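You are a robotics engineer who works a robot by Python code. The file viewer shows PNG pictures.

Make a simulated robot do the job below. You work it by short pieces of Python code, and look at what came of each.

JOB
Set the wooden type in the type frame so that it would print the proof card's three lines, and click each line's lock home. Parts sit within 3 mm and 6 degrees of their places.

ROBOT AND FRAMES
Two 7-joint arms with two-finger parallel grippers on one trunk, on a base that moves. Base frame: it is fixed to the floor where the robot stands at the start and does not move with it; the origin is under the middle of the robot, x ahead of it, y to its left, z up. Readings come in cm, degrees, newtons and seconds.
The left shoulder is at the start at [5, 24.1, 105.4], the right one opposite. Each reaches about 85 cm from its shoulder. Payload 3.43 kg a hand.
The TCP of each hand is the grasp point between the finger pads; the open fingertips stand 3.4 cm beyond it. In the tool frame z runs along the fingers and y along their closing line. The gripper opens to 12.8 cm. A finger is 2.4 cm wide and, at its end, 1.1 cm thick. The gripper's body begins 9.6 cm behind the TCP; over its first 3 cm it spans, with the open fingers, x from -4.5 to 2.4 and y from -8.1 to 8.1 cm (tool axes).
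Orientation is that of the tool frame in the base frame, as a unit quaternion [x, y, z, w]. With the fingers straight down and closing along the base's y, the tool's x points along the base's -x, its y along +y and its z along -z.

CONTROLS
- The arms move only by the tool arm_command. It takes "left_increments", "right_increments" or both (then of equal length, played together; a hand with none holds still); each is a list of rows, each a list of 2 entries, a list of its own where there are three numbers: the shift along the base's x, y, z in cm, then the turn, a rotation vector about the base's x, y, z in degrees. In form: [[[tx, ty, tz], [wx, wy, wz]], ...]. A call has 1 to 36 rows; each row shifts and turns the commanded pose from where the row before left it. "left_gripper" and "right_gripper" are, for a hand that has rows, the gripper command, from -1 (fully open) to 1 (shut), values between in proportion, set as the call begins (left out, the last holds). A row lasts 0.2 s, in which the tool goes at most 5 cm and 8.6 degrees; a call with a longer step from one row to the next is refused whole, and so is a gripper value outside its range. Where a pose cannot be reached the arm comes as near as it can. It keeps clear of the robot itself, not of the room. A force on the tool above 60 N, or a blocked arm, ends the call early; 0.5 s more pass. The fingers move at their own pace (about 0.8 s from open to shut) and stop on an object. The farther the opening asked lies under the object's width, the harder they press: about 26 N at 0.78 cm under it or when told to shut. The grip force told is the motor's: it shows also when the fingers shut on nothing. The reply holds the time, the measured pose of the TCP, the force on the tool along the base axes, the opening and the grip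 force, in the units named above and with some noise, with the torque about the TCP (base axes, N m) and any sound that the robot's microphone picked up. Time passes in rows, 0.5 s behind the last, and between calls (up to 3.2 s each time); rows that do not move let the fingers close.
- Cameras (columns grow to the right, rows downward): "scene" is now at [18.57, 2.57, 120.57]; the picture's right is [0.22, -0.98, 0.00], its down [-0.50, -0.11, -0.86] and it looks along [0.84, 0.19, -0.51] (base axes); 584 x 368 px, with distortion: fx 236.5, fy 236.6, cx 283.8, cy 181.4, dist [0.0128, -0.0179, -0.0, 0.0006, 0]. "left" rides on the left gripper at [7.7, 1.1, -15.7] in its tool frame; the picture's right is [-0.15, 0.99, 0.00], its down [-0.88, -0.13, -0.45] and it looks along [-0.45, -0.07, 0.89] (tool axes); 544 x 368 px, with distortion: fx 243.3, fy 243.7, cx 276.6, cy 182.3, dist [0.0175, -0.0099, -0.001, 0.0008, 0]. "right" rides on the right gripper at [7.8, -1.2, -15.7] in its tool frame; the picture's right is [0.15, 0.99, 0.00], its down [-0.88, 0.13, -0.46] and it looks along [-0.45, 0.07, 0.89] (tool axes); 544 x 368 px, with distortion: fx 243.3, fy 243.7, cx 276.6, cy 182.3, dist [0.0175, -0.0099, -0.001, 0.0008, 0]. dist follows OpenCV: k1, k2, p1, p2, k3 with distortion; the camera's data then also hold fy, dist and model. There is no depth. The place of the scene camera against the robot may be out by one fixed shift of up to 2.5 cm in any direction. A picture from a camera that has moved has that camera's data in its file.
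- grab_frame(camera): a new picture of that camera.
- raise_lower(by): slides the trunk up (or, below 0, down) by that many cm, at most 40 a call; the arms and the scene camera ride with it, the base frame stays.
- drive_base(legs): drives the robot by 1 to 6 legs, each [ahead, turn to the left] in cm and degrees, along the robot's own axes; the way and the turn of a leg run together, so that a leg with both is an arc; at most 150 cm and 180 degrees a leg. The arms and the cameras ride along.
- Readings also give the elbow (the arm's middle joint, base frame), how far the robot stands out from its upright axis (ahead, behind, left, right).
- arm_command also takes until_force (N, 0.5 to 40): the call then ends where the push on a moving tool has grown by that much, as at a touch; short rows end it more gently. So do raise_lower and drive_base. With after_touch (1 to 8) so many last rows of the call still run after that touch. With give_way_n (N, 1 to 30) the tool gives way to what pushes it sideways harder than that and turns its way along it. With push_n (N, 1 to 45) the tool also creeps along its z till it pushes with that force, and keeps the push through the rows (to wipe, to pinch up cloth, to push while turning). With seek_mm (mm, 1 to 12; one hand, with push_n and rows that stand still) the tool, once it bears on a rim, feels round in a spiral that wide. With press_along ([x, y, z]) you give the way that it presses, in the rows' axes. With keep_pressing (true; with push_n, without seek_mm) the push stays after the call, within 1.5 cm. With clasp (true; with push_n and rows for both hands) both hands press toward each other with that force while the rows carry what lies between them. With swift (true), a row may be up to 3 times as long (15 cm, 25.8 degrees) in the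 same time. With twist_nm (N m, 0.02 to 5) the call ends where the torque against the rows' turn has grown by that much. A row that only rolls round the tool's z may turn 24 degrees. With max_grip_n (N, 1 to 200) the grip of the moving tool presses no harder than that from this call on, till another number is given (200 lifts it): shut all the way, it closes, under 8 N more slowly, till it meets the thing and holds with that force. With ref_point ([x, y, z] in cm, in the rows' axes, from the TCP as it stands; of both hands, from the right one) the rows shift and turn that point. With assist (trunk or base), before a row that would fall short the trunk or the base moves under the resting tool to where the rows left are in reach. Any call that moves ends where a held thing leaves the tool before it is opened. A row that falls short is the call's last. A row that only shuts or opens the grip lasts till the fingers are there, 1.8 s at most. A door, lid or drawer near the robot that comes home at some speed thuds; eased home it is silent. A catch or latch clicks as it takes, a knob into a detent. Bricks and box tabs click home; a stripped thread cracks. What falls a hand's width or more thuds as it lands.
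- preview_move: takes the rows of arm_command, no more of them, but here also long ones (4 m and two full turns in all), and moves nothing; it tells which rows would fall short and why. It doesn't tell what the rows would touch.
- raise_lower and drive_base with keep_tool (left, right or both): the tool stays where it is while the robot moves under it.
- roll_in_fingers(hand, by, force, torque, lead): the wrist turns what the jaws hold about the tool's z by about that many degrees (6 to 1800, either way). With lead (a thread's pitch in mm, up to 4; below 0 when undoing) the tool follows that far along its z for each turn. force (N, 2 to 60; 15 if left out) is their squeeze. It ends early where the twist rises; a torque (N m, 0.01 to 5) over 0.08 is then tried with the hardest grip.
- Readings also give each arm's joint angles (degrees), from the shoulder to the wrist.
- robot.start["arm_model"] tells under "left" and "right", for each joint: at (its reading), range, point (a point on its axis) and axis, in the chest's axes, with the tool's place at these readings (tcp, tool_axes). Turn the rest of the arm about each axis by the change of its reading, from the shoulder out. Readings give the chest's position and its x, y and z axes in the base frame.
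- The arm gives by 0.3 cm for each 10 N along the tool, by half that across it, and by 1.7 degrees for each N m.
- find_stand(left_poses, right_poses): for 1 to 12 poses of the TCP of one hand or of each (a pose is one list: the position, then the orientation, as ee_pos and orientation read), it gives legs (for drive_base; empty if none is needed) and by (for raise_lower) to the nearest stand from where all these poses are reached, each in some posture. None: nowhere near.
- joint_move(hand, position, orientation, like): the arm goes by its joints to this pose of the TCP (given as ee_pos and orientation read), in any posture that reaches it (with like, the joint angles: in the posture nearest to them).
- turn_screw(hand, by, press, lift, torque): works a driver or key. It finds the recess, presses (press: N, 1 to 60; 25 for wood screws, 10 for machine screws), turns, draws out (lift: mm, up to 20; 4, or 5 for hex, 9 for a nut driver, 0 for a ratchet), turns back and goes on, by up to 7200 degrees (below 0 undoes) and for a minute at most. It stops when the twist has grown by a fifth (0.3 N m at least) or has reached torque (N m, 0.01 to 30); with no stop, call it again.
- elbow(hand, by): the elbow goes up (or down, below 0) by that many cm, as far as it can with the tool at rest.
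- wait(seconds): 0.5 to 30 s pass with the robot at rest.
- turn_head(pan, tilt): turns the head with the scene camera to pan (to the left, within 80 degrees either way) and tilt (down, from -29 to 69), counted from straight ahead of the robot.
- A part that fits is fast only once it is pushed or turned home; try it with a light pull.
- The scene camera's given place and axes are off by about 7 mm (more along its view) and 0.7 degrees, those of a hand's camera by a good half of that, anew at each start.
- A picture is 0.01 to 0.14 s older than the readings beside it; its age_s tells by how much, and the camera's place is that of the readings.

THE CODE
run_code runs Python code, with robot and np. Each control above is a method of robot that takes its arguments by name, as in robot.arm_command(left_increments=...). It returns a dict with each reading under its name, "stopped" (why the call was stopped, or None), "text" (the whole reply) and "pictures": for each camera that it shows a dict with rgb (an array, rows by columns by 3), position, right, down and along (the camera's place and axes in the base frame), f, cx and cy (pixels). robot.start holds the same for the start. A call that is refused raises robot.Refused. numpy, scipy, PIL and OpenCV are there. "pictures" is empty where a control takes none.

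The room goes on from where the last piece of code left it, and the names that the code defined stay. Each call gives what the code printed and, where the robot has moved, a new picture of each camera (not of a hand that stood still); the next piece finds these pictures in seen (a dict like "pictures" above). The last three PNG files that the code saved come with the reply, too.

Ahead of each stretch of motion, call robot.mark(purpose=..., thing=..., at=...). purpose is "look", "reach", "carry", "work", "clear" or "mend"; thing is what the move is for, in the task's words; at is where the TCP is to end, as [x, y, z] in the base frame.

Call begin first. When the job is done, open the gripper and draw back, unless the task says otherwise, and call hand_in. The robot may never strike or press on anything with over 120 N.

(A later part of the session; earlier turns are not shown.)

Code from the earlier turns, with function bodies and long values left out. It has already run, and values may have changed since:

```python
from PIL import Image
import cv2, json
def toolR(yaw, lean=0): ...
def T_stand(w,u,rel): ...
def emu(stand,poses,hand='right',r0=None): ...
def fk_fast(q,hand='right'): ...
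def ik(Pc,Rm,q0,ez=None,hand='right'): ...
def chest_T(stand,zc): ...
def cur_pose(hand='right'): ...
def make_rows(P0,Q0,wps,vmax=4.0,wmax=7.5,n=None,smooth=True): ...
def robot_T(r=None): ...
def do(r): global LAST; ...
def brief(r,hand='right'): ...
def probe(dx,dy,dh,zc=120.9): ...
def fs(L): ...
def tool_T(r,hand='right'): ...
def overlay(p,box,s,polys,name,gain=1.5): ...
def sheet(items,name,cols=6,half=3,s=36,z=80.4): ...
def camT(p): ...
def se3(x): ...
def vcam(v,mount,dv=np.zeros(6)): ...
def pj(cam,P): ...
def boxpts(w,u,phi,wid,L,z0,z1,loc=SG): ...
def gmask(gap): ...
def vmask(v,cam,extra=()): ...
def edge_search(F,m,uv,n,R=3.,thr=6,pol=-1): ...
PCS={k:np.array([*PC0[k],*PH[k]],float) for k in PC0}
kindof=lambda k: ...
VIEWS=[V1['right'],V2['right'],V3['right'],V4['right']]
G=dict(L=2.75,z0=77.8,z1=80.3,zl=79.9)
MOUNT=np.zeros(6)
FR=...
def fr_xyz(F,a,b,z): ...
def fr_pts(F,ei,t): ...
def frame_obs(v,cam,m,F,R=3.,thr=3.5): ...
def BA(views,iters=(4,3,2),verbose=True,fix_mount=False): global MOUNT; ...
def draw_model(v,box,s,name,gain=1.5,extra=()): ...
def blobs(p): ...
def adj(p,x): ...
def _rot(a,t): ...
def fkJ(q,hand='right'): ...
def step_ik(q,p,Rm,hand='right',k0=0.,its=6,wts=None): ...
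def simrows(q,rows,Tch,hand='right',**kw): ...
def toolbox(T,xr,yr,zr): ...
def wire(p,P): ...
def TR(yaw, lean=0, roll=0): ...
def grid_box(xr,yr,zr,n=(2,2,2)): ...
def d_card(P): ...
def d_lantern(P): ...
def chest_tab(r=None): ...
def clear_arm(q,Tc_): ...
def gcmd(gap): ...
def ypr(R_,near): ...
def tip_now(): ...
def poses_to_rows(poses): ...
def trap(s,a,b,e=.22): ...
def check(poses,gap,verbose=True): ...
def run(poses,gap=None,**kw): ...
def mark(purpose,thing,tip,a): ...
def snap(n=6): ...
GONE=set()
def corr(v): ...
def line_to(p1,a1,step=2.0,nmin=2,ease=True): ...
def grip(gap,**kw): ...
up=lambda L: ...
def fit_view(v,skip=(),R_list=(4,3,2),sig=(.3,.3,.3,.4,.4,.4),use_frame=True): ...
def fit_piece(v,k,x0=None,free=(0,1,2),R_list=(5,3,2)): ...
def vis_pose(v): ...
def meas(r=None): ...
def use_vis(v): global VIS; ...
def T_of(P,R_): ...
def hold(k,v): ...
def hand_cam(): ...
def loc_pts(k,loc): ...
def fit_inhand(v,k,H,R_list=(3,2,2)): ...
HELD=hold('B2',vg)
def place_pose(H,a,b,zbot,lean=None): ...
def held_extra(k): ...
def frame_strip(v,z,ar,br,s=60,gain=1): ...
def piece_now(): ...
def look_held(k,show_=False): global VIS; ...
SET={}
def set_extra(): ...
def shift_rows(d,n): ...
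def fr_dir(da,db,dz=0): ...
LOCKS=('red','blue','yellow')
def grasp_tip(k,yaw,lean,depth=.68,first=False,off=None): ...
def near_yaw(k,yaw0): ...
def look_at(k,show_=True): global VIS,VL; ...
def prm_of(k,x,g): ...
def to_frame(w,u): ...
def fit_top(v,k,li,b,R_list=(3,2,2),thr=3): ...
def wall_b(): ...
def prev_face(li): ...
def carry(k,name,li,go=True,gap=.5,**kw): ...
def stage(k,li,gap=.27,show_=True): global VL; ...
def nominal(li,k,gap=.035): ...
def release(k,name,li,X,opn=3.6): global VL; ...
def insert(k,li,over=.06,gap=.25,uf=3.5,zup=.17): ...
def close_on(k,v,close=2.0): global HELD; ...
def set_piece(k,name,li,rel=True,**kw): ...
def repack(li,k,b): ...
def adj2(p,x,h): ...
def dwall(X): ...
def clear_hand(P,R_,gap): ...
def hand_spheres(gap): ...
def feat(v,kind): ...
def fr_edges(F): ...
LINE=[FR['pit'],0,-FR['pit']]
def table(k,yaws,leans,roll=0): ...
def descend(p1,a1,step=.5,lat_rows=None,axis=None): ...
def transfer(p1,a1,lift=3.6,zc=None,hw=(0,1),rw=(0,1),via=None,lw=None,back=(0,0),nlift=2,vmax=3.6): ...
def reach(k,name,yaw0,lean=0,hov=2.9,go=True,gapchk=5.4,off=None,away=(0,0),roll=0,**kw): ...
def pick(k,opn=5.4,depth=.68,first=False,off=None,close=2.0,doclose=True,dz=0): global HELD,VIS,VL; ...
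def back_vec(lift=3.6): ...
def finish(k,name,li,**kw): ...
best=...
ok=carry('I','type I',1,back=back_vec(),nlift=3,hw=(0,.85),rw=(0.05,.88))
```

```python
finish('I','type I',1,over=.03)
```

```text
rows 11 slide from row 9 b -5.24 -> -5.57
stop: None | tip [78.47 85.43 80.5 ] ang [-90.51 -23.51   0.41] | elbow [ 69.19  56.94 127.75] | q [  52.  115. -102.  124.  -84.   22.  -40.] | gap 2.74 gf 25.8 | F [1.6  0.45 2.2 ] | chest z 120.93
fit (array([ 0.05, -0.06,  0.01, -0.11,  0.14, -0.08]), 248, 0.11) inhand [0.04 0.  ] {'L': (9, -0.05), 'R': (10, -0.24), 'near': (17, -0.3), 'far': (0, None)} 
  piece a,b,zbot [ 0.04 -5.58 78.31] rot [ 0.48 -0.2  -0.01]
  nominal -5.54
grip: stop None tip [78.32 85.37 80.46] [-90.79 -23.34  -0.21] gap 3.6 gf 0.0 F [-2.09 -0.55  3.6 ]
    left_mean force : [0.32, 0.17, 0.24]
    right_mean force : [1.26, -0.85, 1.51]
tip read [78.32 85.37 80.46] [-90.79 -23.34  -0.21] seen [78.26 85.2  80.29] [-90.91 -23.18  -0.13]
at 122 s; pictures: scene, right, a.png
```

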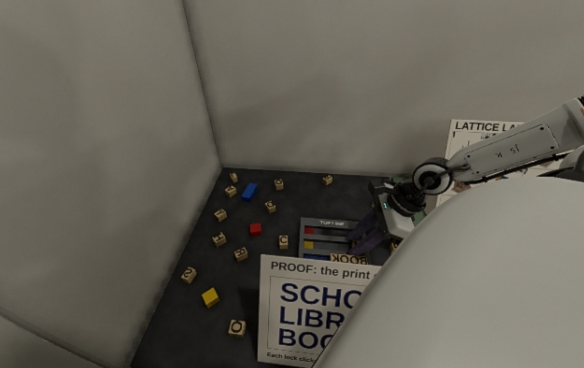

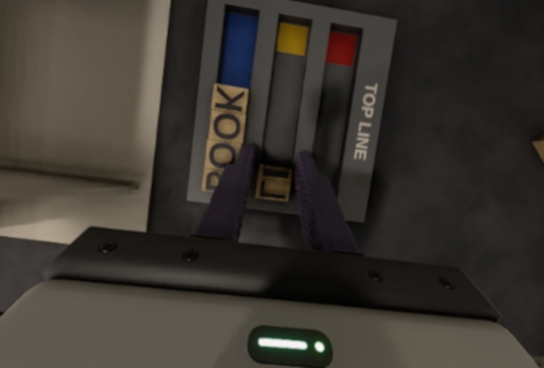

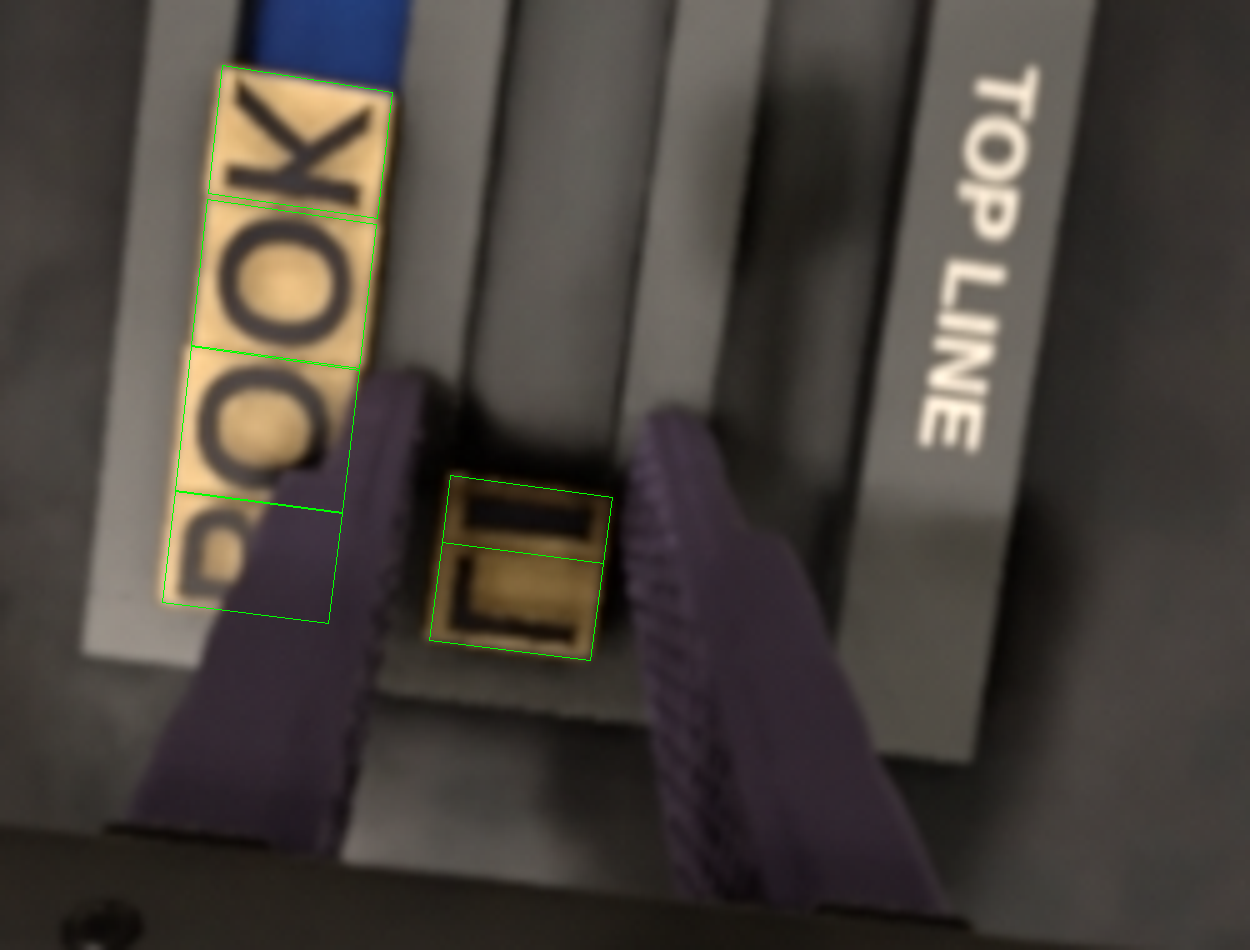

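```python
ZO=0.42
PCS['B1'][3]=PCS['B2'][3]=1.88
if reach('B1','type B',-3,0,lw=(0,.7)): print(pick('B1'))
```

```text
16 rows {'wall': (24.7, 5), 'card': (6.0, 15), 'lant': (3.0, 13), 'awall': (25.0, 6), 'acard': (11.3, 0), 'alant': (2.8, 0), '-err': (-0.0, 15)} q_end [  48.  122.  -94.  125.  -96.   45. -118.] elbow [ 66.77  56.28 130.59] | every row is in reach
  at grip (24.7, 5) (4.6, 16) every row is in reach
stop: None | tip [79.22 73.49 82.22] ang [-3.45 -0.1   0.46] | elbow [ 66.54  56.61 130.82] | q [  48.  122.  -94.  125.  -95.   44. -118.] | gap 3.6 gf 0.1 | F [0.1  0.71 0.2 ] | chest z 120.93
tip read [79.22 73.49 82.22] [-3.45 -0.1   0.46] seen [79.18 73.39 82.22] [-3.54  0.01  0.33]
fit (array([-0.05, -0.01,  0.1 , -0.05, -0.04, -0.06]), 336, 0.11) | piece B1 [79.44 73.23 88.83  1.91] (46, 0.06) was [79.45 73.21 86.65  1.88]
stop: None | tip [78.95 73.13 79.35] ang [-1.66 -0.1  -0.05] | elbow [ 68.47  57.02 129.78] | q [  46.  118.  -98.  123. -100.   40. -116.] | gap 5.44 gf 0.0 | F [-0.31  0.41 -0.4 ] | chest z 120.94
tip read [78.95 73.13 79.35] [-1.66 -0.1  -0.05] seen [79.02 73.25 79.27] [-1.57 -0.04 -0.08]
fit (array([ 0.09,  0.03,  0.03,  0.07,  0.05, -0.15]), 230, 0.1) | piece [79.45 73.22 87.58  1.92] (74, 0.13) | want tip [79.04 73.24 79.29]
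grip: stop None tip [78.94 73.15 79.34] [-1.66 -0.1  -0.05] gap 2.73 gf 25.5 F [ 0.52 -0.32  0.3 ]
    left_mean force : [-0.18, 0.11, -0.03]
    right_mean force : [0.12, 0.09, 0.11]
tip read [78.94 73.15 79.34] [-1.66 -0.1  -0.05] seen [79.03 73.25 79.26] [-1.58 -0.07 -0.1 ]
held [-0.42  0.    5.21] inhand [-0.   -0.01] {'L': (22, 0.08), 'R': (22, -0.04), 'near': (27, -0.34), 'far': (3, -0.11)}
True
at 129 s; pictures: scene, right, a.png, b.png
```

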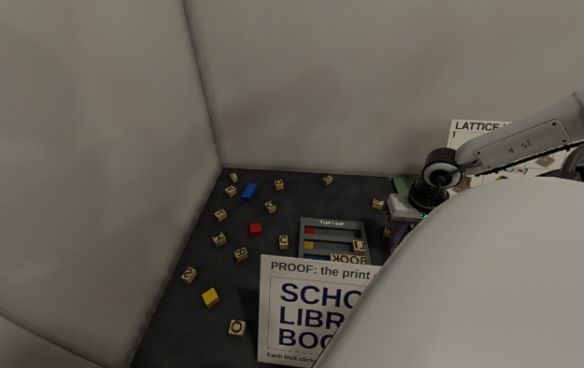

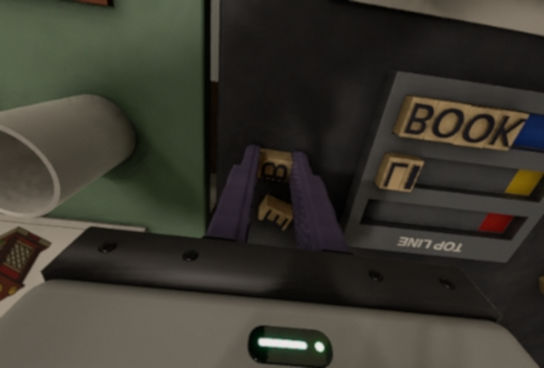

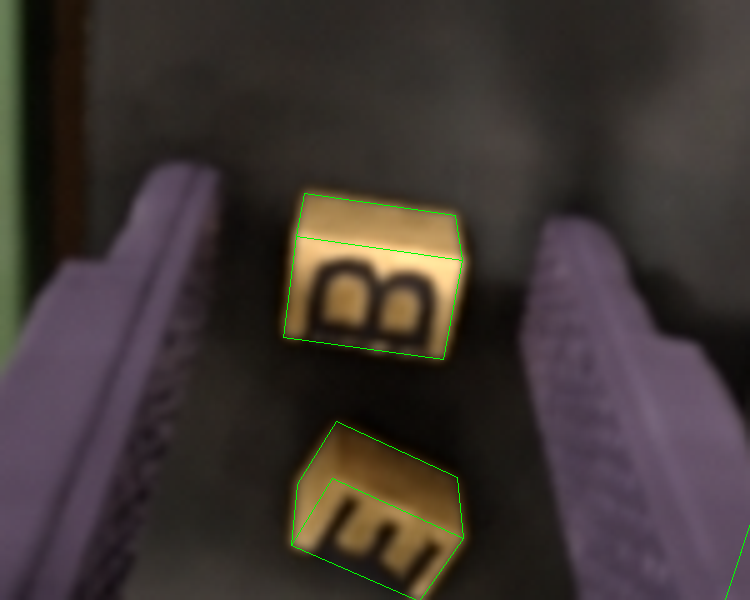

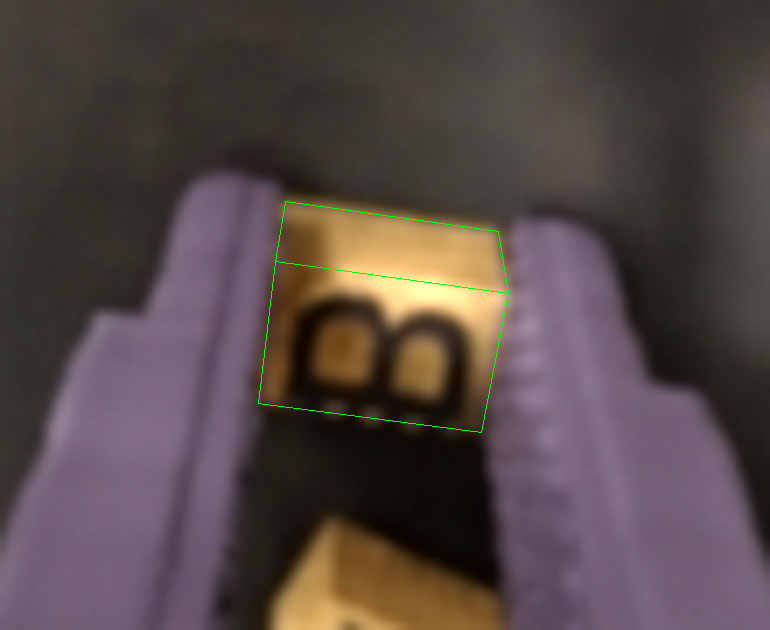

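```python
def obstacles(skip=()):
    O=[]
    for k in PCS:
        if k in skip: continue
        if k in SET:
            li,b=SET[k]; c_=fr_xyz(FR,LINE[li],b,0); O.append((k,c_[0],c_[1],FR['th'],PCS[k][3],FR['zf']+(2.0 if k in LOCKS else 2.4)))
        elif k not in GONE: O.append((k,*PCS[k],G['z0']+(2.0 if k in LOCKS else 2.4)))
    return O
def clear_parts(poses,gap,held=None,skip=()):
    best=(99,None,None); pts=np.vstack([grid_box((-1.2,1.2),(sg*gap/2,sg*(gap/2+1.0)),(3.9,3.9),(3,2,1)) for sg in (1,-1)])
    if held: pts=np.vstack([pts,loc_pts(held,grid_box((-.5,.5),(-.5,.5),(0,0),(4,4,1)))@HELD[:3,:3].T+HELD[:3,3]])
    for i in range(1,len(poses)):
        for f in (.5,1):
            tip=poses[i-1][0]*(1-f)+poses[i][0]*f; R_=TR(*(poses[i-1][1]*(1-f)+poses[i][1]*f)).as_matrix(); X=(pts-[0,0,3.4])@R_.T+tip
            for k,w,u,phi,wid,top in obstacles(skip+((held,) if held else ())):
                c_,s_=np.cos(np.radians(phi)),np.sin(np.radians(phi)); dw,du=X[:,0]-w,X[:,1]-u
                d=np.linalg.norm(np.maximum(0,np.c_[np.abs(dw*c_+du*s_)-1.4,np.abs(-dw*s_+du*c_)-wid/2,X[:,2]-top]),axis=1).min()
                if d<best[0]: best=(round(float(d),2),k,i)
    return best
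def carry(k,name,li,go=True,gap=.5,**kw):
    tip,a=place_pose(HELD,LINE[li],prev_face(li)+gap+PCS[k][3]/2,FR['zt']+1.25)
    kw.setdefault('zc',85.3); kw.setdefault('hw',(0,.85)); kw.setdefault('rw',(0,.88))
    poses=transfer(tip,a,**kw); ok,mins,pv=check(poses,2.8); cp=clear_parts(poses,2.8,k); print('  parts',cp)
    if not(ok and go and cp[0]>.4): return False
    mark('carry',name,tip-[0,0,2.3],a); r=run(poses)
    if r['stopped'] or r['right_finger_gap']<2.5: return False
    v,X,rv,d=look_held(k); return bool(np.abs(d).max()<.2)
def set_piece(k,name,li,over=.04,**kw):
    if not carry(k,name,li,**kw): print('!! carry'); return False
    if not stage(k,li,show_=False): print('!! stage'); look_held(k,True); return False
    return finish(k,name,li,over=over)
PCS['B1'][3]=PCS['B2'][3]=1.9
set_piece('B1','type B',1)
```

```text
16 rows {'wall': (26.5, 9), 'card': (5.1, 0), 'lant': (3.1, 0), 'awall': (27.4, 3), 'acard': (12.7, 0), 'alant': (2.6, 0), '-err': (-0.0, 15)} q_end [  49.  102.  -80.  128. -104.   62.   -4.] elbow [ 74.28  60.85 124.02] | every row is in reach
  parts (0.5, 'I', 15)
stop: None | tip [78.48 86.69 82.34] ang [-91.15  -0.11   0.04] | elbow [ 74.01  60.55 124.21] | q [  48.  102.  -79.  128. -103.   62.   -4.] | gap 2.73 gf 26.1 | F [0.56 0.03 0.8 ] | chest z 120.91
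fit (array([ 0.01,  0.09, -0.03, -0.27,  0.04, -0.08]), 224, 0.13) inhand [-0.   -0.01] {'L': (22, 0.15), 'R': (22, -0.23), 'near': (27, -0.33), 'far': (1, -0.58)} 
  piece a,b,zbot [-0.01 -3.6  80.55] rot [-0.4   0.11 -0.26]
stop: None | tip [78.56 86.77 81.37] ang [-90.54  -0.51  -0.05] | elbow [ 74.31  60.96 124.24] | q [  47.  101.  -80.  128. -105.   59.   -4.] | gap 2.73 gf 26.1 | F [-0.46 -0.52  0.2 ] | chest z 120.91
fit (array([ 0.11,  0.17,  0.04, -0.17,  0.05,  0.03]), 215, 0.11) inhand [-0.03 -0.01] {'L': (22, 0.21), 'R': (23, -0.19), 'near': (27, -0.57), 'far': (21, -0.99)} 
  piece a,b,zbot [ 0.01 -3.7  79.53] rot [0.25 0.11 0.29]
rows 10 slide from row 8 b -3.71 -> -4.02
stop: None | tip [78.46 86.47 80.25] ang [-91.01  -0.25  -0.03] | elbow [ 74.83  61.33 123.45] | q [  46.  100.  -81.  126. -106.   58.   -3.] | gap 2.73 gf 25.5 | F [-0.79  0.16  0.1 ] | chest z 120.91
fit (array([-0.06,  0.12, -0.04, -0.24, -0.07,  0.  ]), 197, 0.13) inhand [-0.06 -0.01] {'L': (22, 0.23), 'R': (23, -0.16), 'near': (27, -0.42), 'far': (0, None)} 
  piece a,b,zbot [ 0.03 -3.92 78.38] rot [-0.22  0.03 -0.18]
  nominal -3.98
grip: stop None tip [78.46 86.44 80.25] [-91.11  -0.14   0.29] gap 3.62 gf 0.1 F [ 0.29 -0.12 -0.4 ]
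    left_mean force : [-0.34, 0.13, -0.1]
    right_mean force : [0.14, 0.09, 0.09]
tip read [78.46 86.44 80.25] [-91.11  -0.14   0.29] seen [78.45 86.4  80.18] [-90.98   0.09   0.26]
at 137 s; pictures: scene, right, a.png
```

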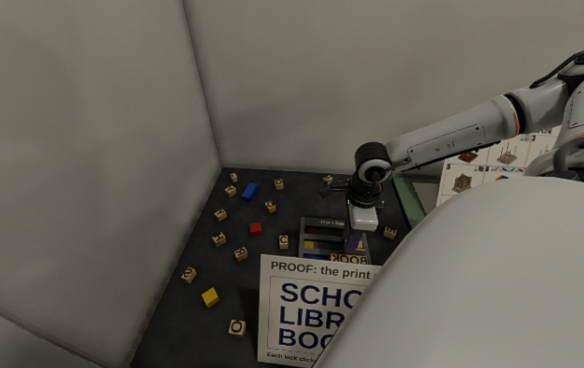

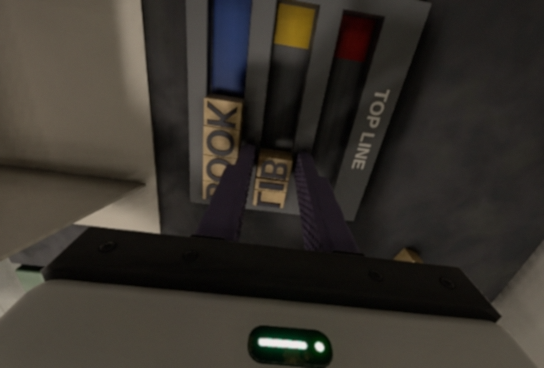

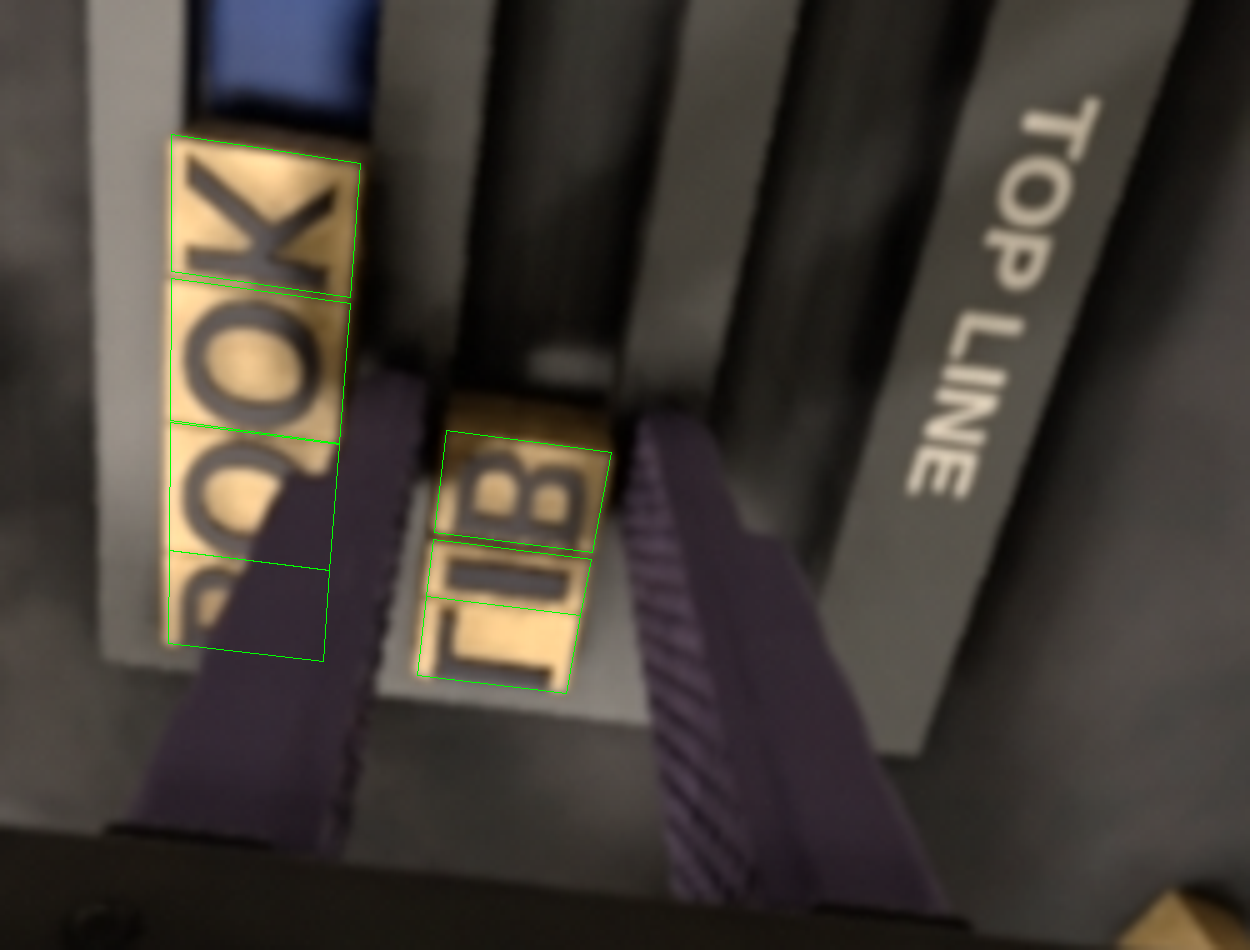

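```python
if reach('R1','type R',-144,0): print(pick('R1'))
```

```text
16 rows {'wall': (8.6, 14), 'card': (5.2, 9), 'lant': (17.5, 0), 'awall': (11.5, 14), 'acard': (10.2, 15), 'alant': (3.6, 7), '-err': (-0.0, 15)} q_end [  59.   47.  -70.  101. -111.   90.   68.] elbow [ 79.86  84.42 109.9 ] | every row is in reach
  at grip (8.6, 14) (5.2, 9) every row is in reach
stop: None | tip [ 74.7  114.01  82.32] ang [-143.79   -0.34   -0.04] | elbow [ 80.29  84.68 110.65] | q [  61.   48.  -73.  101. -110.   89.   69.] | gap 3.62 gf 0.0 | F [ 0.69  0.33 -0.1 ] | chest z 120.95
tip read [ 74.7  114.01  82.32] [-143.79   -0.34   -0.04] seen [ 74.58 114.24  82.23] [-143.97    0.17    0.01]
fit (array([ 0.17,  0.35, -0.02, -0.15,  0.36, -0.18]), 647, 0.24) | piece R1 [ 74.24 113.9  -53.48   1.95] (48, 0.1) was [ 74.26 113.95 -54.05   1.92]
stop: None | tip [ 74.52 113.93  79.33] ang [-143.79   -0.34   -0.04] | elbow [ 79.91  84.52 109.47] | q [  58.   47.  -74.   99. -112.   85.   68.] | gap 5.39 gf 0.0 | F [-0.21 -0.08  0.2 ] | chest z 120.95
tip read [ 74.52 113.93  79.33] [-143.79   -0.34   -0.04] seen [ 74.53 114.11  79.19] [-143.92    0.03    0.02]
fit (array([ 0.12,  0.22, -0.02, -0.12,  0.31, -0.07]), 609, 0.26) | piece [ 74.26 113.9  -53.37   1.94] (67, 0.13) | want tip [ 74.56 114.15  79.29]
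grip: stop None tip [ 74.52 113.93  79.32] [-143.79   -0.34   -0.04] gap 2.7 gf 25.6 F [0.56 0.18 0.1 ]
    left_mean force : [0.3, 0.17, -0.1]
    right_mean force : [0.19, -0.18, 0.06]
tip read [ 74.52 113.93  79.32] [-143.79   -0.34   -0.04] seen [ 74.54 114.1   79.15] [-143.92    0.04    0.01]
held [-0.34  0.    5.09] inhand [0.02 0.01] {'L': (23, -0.26), 'R': (12, 0.16), 'near': (27, -0.36), 'far': (7, -0.26)}
True
at 144 s; pictures: scene, right, a.png, b.png
```

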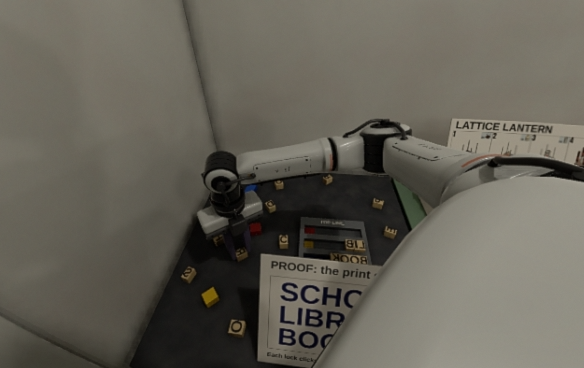

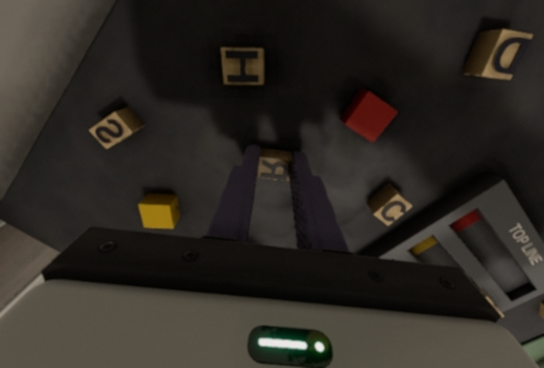

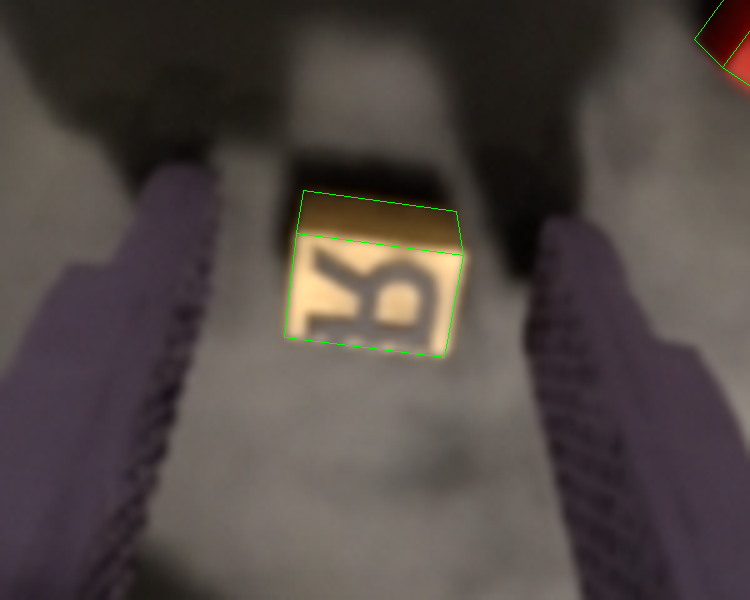

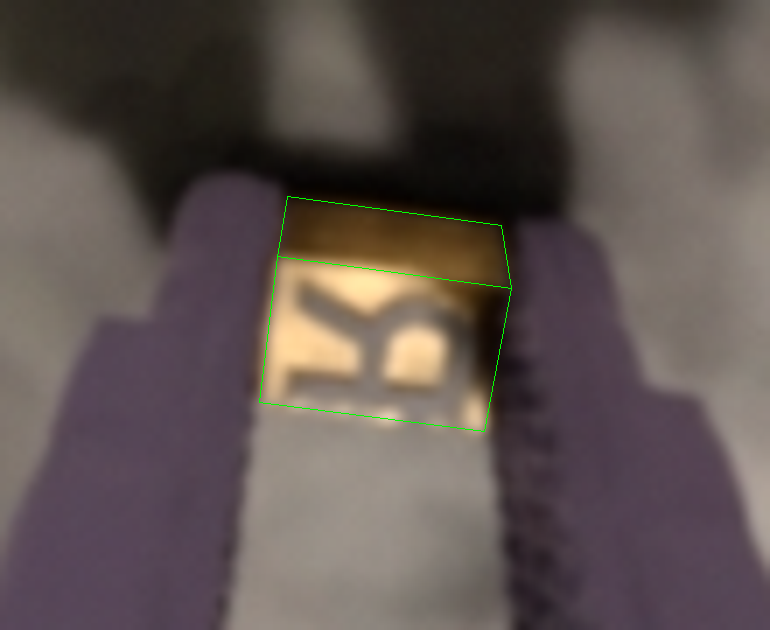

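```python
PCS['R1'][3]=PCS['R2'][3]=1.95
vS=VIEWS[-2],VIEWS[-1]
set_piece('R1','type R',1)
def glyph(v,k,z,s=110,half=1.9,ang=None):
    w,u,phi,wid=PCS[k]; phi=phi if ang is None else ang; t=(np.arange(int(2*half*s))+.5)/s-half; A_,B_=np.meshgrid(-t,-t,indexing='ij'); c_,s_=np.cos(np.radians(phi)),np.sin(np.radians(phi))
    uv=pj(vcam(v,MOUNT,v['dv']),np.stack([w+A_*c_-B_*s_,u+A_*s_+B_*c_,z+0*A_],-1)).astype(np.float32)
    a=cv2.remap(v['rgb'].astype(np.float32),uv[...,0],uv[...,1],cv2.INTER_CUBIC); return np.clip(a*240/np.percentile(a[...,0],99),0,255).astype(np.uint8)
Image.fromarray(np.vstack([np.hstack([glyph(vv,'S',G['z1']+.27) for vv in vS]+[glyph(vS[0],'S',G['z1']+.27)[::-1,::-1]]),np.hstack([glyph(vv,'H',G['z1']+.27) for vv in vS]+[glyph(vS[0],'H',G['z1']+.27)[::-1,::-1]])])).save('b.png')
```

```text
15 rows {'wall': (8.7, 1), 'card': (5.5, 6), 'lant': (19.9, 14), 'awall': (11.6, 0), 'acard': (10.2, 0), 'alant': (4.0, 7), '-err': (-0.0, 14)} q_end [  50.   98.  -79.  128. -104.   64.   -2.] elbow [ 75.21  61.78 122.91] | every row is in reach
  parts (0.5, 'B1', 14)
stop: None | tip [78.53 88.57 82.31] ang [-90.79  -0.63  -0.38] | elbow [ 75.21  61.89 122.85] | q [  48.   99.  -77.  127. -103.   63.   -3.] | gap 2.7 gf 25.7 | F [-0.22  0.2  -0.3 ] | chest z 120.95
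fit (array([ 0.07,  0.03,  0.03, -0.3 ,  0.23,  0.03]), 271, 0.22) inhand [ 0.03 -0.01] {'L': (23, 0.28), 'R': (24, 0.02), 'near': (27, -0.36), 'far': (0, None)} 
  piece a,b,zbot [-0.05 -1.61 80.56] rot [0.31 0.48 0.15]
stop: None | tip [78.43 88.56 81.38] ang [-90.75  -0.14   0.29] | elbow [ 75.63  62.07 122.37] | q [  47.   97.  -77.  127. -105.   63.   -1.] | gap 2.7 gf 25.5 | F [-0.54  0.75 -1.6 ] | chest z 120.95
fit (array([-0.1 ,  0.09, -0.01, -0.14,  0.09, -0.02]), 235, 0.2) inhand [ 0.03 -0.01] {'L': (23, 0.23), 'R': (24, -0.03), 'near': (27, -0.44), 'far': (10, -1.53)} 
  piece a,b,zbot [-0.02 -1.63 79.65] rot [-0.02 -0.22  0.06]
rows 11 slide from row 9 b -1.65 -> -2.06
stop: stopped in row 5 (right hand): the force on the tool changed by as much as was asked; the commanded pose now lies on the row's line, as far along as the tool got | tip [78.45 88.49 80.98] ang [-90.75  -0.18   0.19] | elbow [ 75.86  62.04 122.41] | q [  46.   97.  -78.  126. -106.   62.   -1.] | gap 2.7 gf 25.4 | F [ 0.61  0.39 -0.8 ] | chest z 120.95
    stopped in row 5 (right hand) : the force on the tool changed by as much as was asked; the commanded pose now lies on the row's line, as far along as the tool got
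fit (array([-0.  ,  0.06, -0.06, -0.1 , -0.02,  0.1 ]), 237, 0.17) inhand [ 0.03 -0.01] {'L': (23, 0.28), 'R': (24, 0.08), 'near': (27, -0.43), 'far': (3, -1.96)} 
  piece a,b,zbot [ 0.04 -1.63 79.21] rot [-0.06 -0.24  0.06]
  nominal -2.02
!! not released
fit (array([-0.  ,  0.06, -0.07, -0.1 , -0.03,  0.1 ]), 237, 0.18) inhand [ 0.03 -0.01] {'L': (23, 0.25), 'R': (24, 0.04), 'near': (27, -0.51), 'far': (4, -1.93)} 
  piece a,b,zbot [ 0.04 -1.63 79.21] rot [-0.06 -0.24  0.06]
at 150 s; pictures: scene, right, a.png, b.png
```

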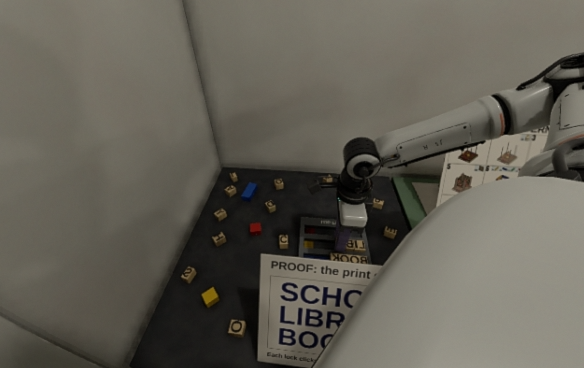

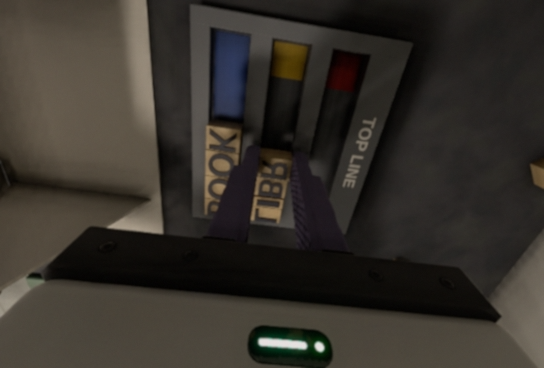

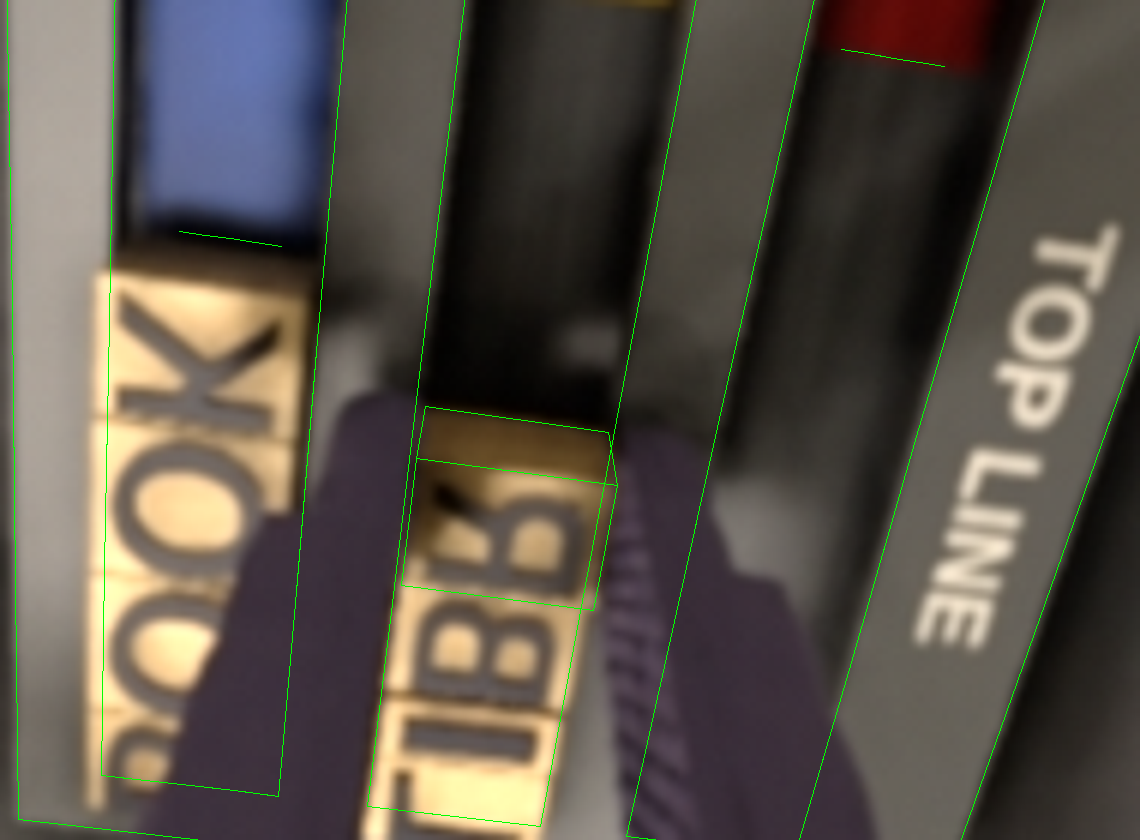

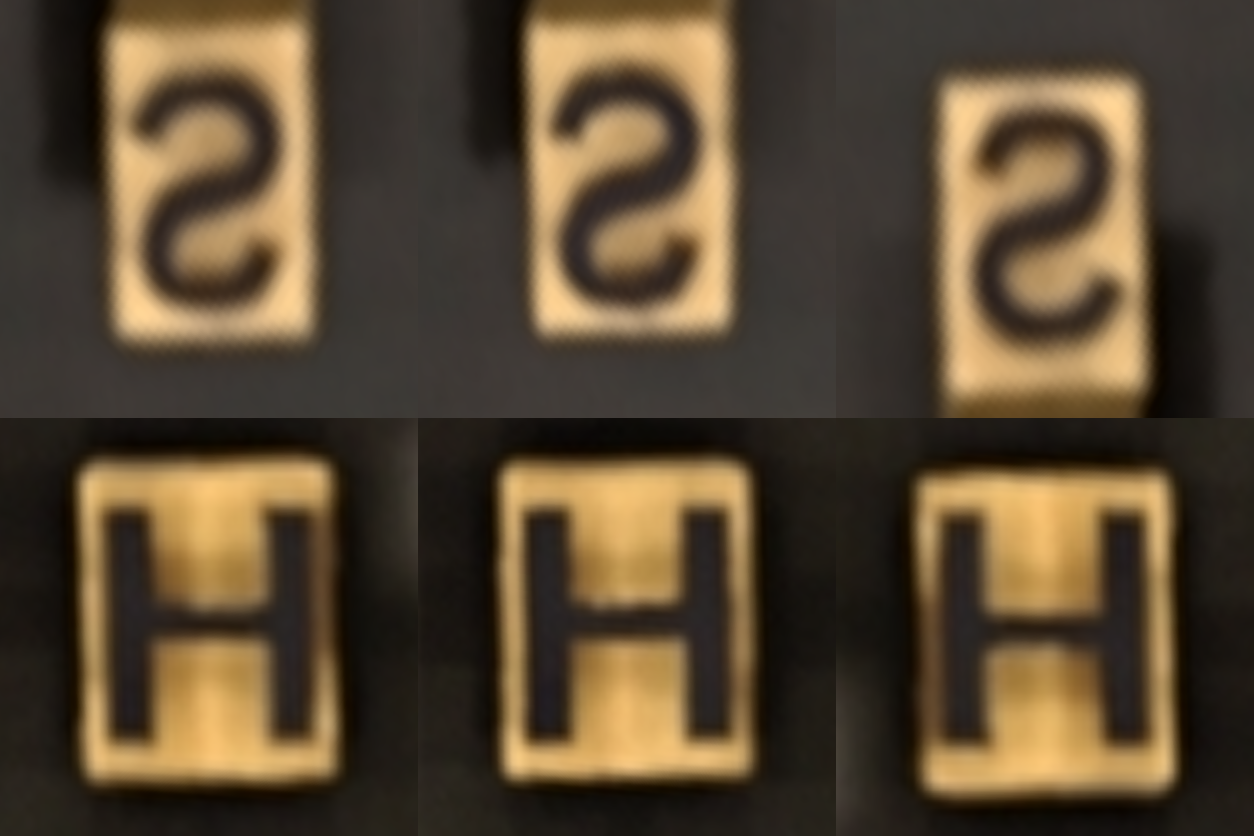

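```python
PCS['S'][2]=164.5
def insert(k,li,over=.06,gap=.25,uf=3.5,zup=.17,da=0.,pause=0):
    X,rv=piece_now(); b1=min(max(X[1],prev_face(li)+gap-.08+PCS[k][3]/2),prev_face(li)+gap+.1+PCS[k][3]/2); bf=nominal(li,k)-over
    tip,a=place_pose(HELD,LINE[li]+da,b1,FR['zf']+zup); poses=descend(tip,a,step=.2,lat_rows=1)
    if pause: t0,_=tip_now(); poses=[(np.r_[poses[0][0][:2],t0[2]+.03],a)]*pause+poses
    n=max(2,int(np.ceil(abs(b1-bf)/.14))); poses+=[(tip+fr_dir(0,(bf-b1)*(i+1)/n),a) for i in range(n)]
    print('rows',len(poses),'slide from row',len(poses)-n+1,'b',round(b1,2),'->',round(bf,2))
    r=run(poses,until_force=uf); v,X,rv,d=look_held(k); print('  nominal',round(nominal(li,k),2)); return X
finish('R1','type R',1,over=.04,da=-.05,pause=1)
```

```text
rows 10 slide from row 8 b -1.65 -> -2.06
stop: None | tip [78.49 88.27 80.18] ang [-90.79  -0.21   0.08] | elbow [ 75.58  62.2  122.34] | q [  45.   97.  -78.  126. -107.   60.   -1.] | gap 2.7 gf 25.5 | F [ 2.72  0.66 -0.7 ] | chest z 120.95
fit (array([ 0.03,  0.1 ,  0.09, -0.2 ,  0.08,  0.01]), 235, 0.17) inhand [-0.03 -0.  ] {'L': (23, 0.19), 'R': (24, -0.03), 'near': (24, -0.46), 'far': (0, None)} 
  piece a,b,zbot [-0.03 -1.95 78.33] rot [-0.06 -0.05 -0.05]
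  nominal -2.02
grip: stop None tip [78.43 88.1  80.19] [-90.79  -0.21   0.08] gap 3.61 gf 0.0 F [ 0.21  0.08 -0.1 ]
    left_mean force : [-0.12, -0.13, -0.39]
    right_mean force : [1.13, -0.51, 0.17]
tip read [78.43 88.1  80.19] [-90.79  -0.21   0.08] seen [78.31 88.22 80.  ] [-90.87   0.13   0.02]
at 153 s; pictures: scene, right, a.png
```

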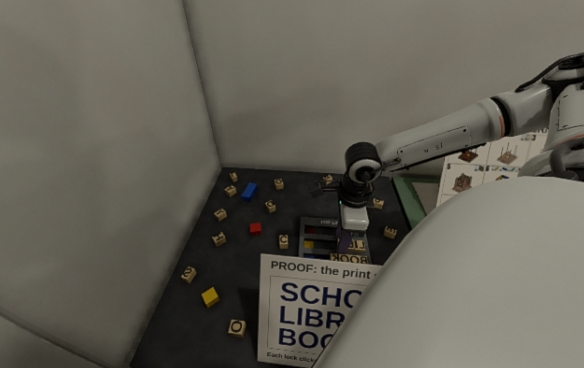

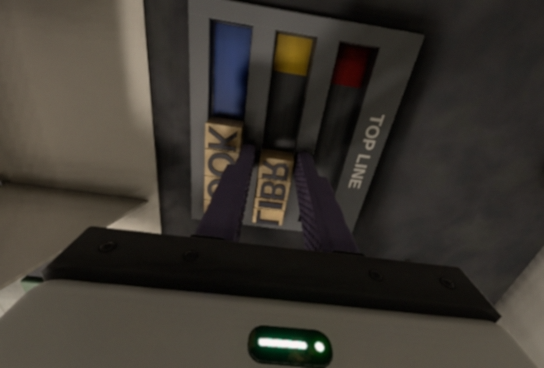

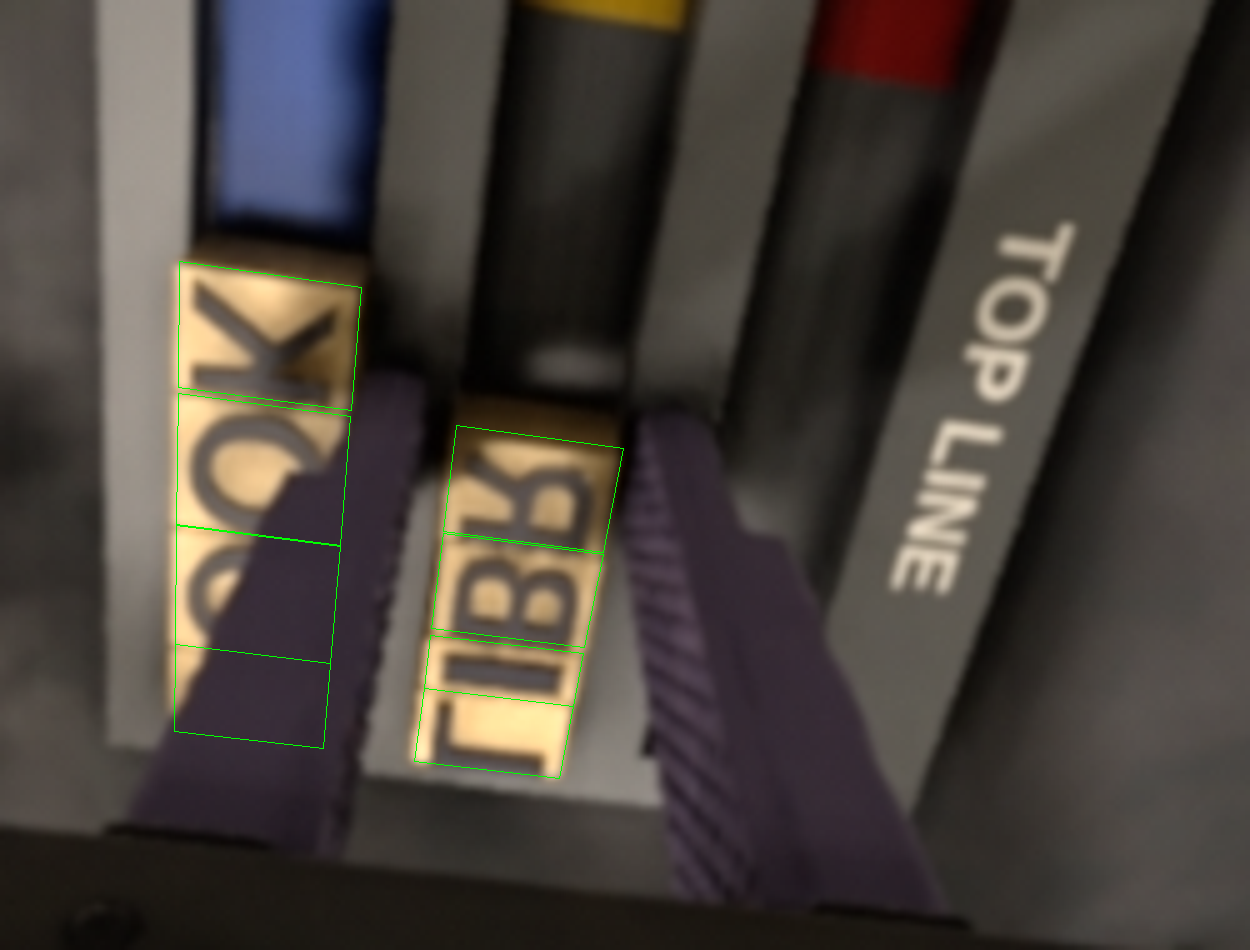

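```python
for yaw0,lam in ((55,12),(55,16),(55,20),(-305,10),(-305,16)):
    print(yaw0,lam); reach('A','type A',yaw0,lam,go=False,lw=(.1,.8),hw=(0,1),gapchk=5.0)
```

```text
55 12
24 rows {'wall': (5.8, 23), 'card': (7.0, 0), 'lant': (19.3, 0), 'awall': (8.1, 23), 'acard': (11.8, 23), 'alant': (3.7, 9), '-err': (-0.0, 23)} q_end [  70.   37.  -71.   49. -108.   73. -170.] elbow [ 79.31  91.35 112.66] | every row is in reach
  at grip (5.3, 24) (7.0, 0) every row is in reach
55 16
24 rows {'wall': (6.4, 23), 'card': (7.0, 0), 'lant': (19.3, 0), 'awall': (9.8, 23), 'acard': (11.8, 23), 'alant': (3.7, 9), '-err': (-0.0, 23)} q_end [  68.   41.  -71.   58. -109.   69. -166.] elbow [ 80.02  88.73 112.35] | every row is in reach
  at grip (5.7, 24) (7.0, 0) every row is in reach
55 20
24 rows {'wall': (6.6, 23), 'card': (7.0, 0), 'lant': (19.3, 0), 'awall': (11.4, 23), 'acard': (11.8, 23), 'alant': (3.7, 9), '-err': (-0.0, 23)} q_end [  66.   46.  -72.   65. -111.   65. -162.] elbow [ 80.48  86.45 112.24] | every row is in reach
  at grip (5.7, 24) (7.0, 0) every row is in reach
-305 10
34 rows {'wall': (5.4, 33), 'card': (7.0, 0), 'lant': (19.3, 0), 'awall': (7.3, 33), 'acard': (4.8, 29), 'alant': (3.9, 13), '-err': (-0.0, 33)} q_end [  56.   17.   -7.   43. -163.   90.  171.] elbow [ 73.41  97.03 106.13] | every row is in reach
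  at grip (5.0, 34) (7.0, 0) every row is in reach
-305 16
34 rows {'wall': (6.4, 33), 'card': (7.0, 0), 'lant': (19.3, 0), 'awall': (9.9, 33), 'acard': (1.8, 29), 'alant': (3.9, 12), '-err': (-0.4, 31)} q_end [  48.   18.   -3.   57. -162.   90.  171.] elbow [ 72.49  94.49 102.69] | every row is in reach
  at grip (5.7, 34) (7.0, 0) every row is in reach
at 153 s; pictures: scene
```

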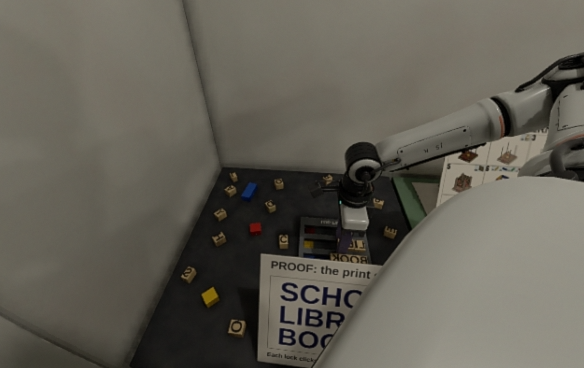

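```python
if reach('A','type A',55,14,lw=(.1,.8),hw=(0,.95),gapchk=5.2,off=-.3): print(pick('A',opn=5.2,off=-.3,depth=.74))
```

```text
24 rows {'wall': (6.4, 23), 'card': (6.9, 0), 'lant': (19.3, 0), 'awall': (9.0, 22), 'acard': (11.8, 23), 'alant': (3.8, 8), '-err': (-0.0, 23)} q_end [  69.   39.  -71.   54. -109.   71. -168.] elbow [ 79.76  89.82 112.51] | every row is in reach
  at grip (5.8, 24) (6.9, 0) every row is in reach
stop: None | tip [ 96.87 121.74  82.57] ang [54.87 13.44 -0.17] | elbow [ 79.67  89.84 112.53] | q [  69.   39.  -71.   53. -109.   71. -168.] | gap 3.61 gf 0.0 | F [-0.77 -0.12 -0.5 ] | chest z 120.77
tip read [ 96.87 121.74  82.57] [54.87 13.44 -0.17] seen [ 96.87 121.84  82.54] [54.95 13.56 -0.3 ]
fit (array([-0.04,  0.01, -0.13, -0.05, -0.16, -0.18]), 422, 0.13) | piece A [ 97.33 122.7  146.19   2.28] (61, 0.09) was [ 97.33 122.69 145.24   2.29]
stop: None | tip [ 97.16 122.4   79.69] ang [56.19 13.6   0.35] | elbow [ 78.64  91.37 111.18] | q [  67.   36.  -72.   46. -108.   67. -172.] | gap 5.21 gf 0.0 | F [-0.17 -0.65  0.4 ] | chest z 120.77
tip read [ 97.16 122.4   79.69] [56.19 13.6   0.35] seen [ 97.14 122.49  79.59] [56.1  14.11  0.09]
fit (array([-0.13,  0.09,  0.1 ,  0.16, -0.29, -0.2 ]), 289, 0.12) | piece [ 97.37 122.71 145.56   2.29] (84, 0.11) | want tip [ 97.16 122.45  79.53]
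grip: stop None tip [ 97.17 122.43  79.69] [56.07 13.97  0.46] gap 2.67 gf 25.7 F [ 0.09 -0.35 -0.1 ]
    left_mean force : [-0.18, -0.12, 0.1]
    right_mean force : [0.17, -0.1, -0.07]
tip read [ 97.17 122.43  79.69] [56.07 13.97  0.46] seen [ 97.17 122.54  79.52] [56.15 14.01  0.44]
held [0.27 0.   5.46] inhand [-0.01 -0.  ] {'L': (28, -0.09), 'R': (28, -0.3), 'near': (28, -0.45), 'far': (25, -0.38)}
True
at 162 s; pictures: scene, right, a.png, b.png
```

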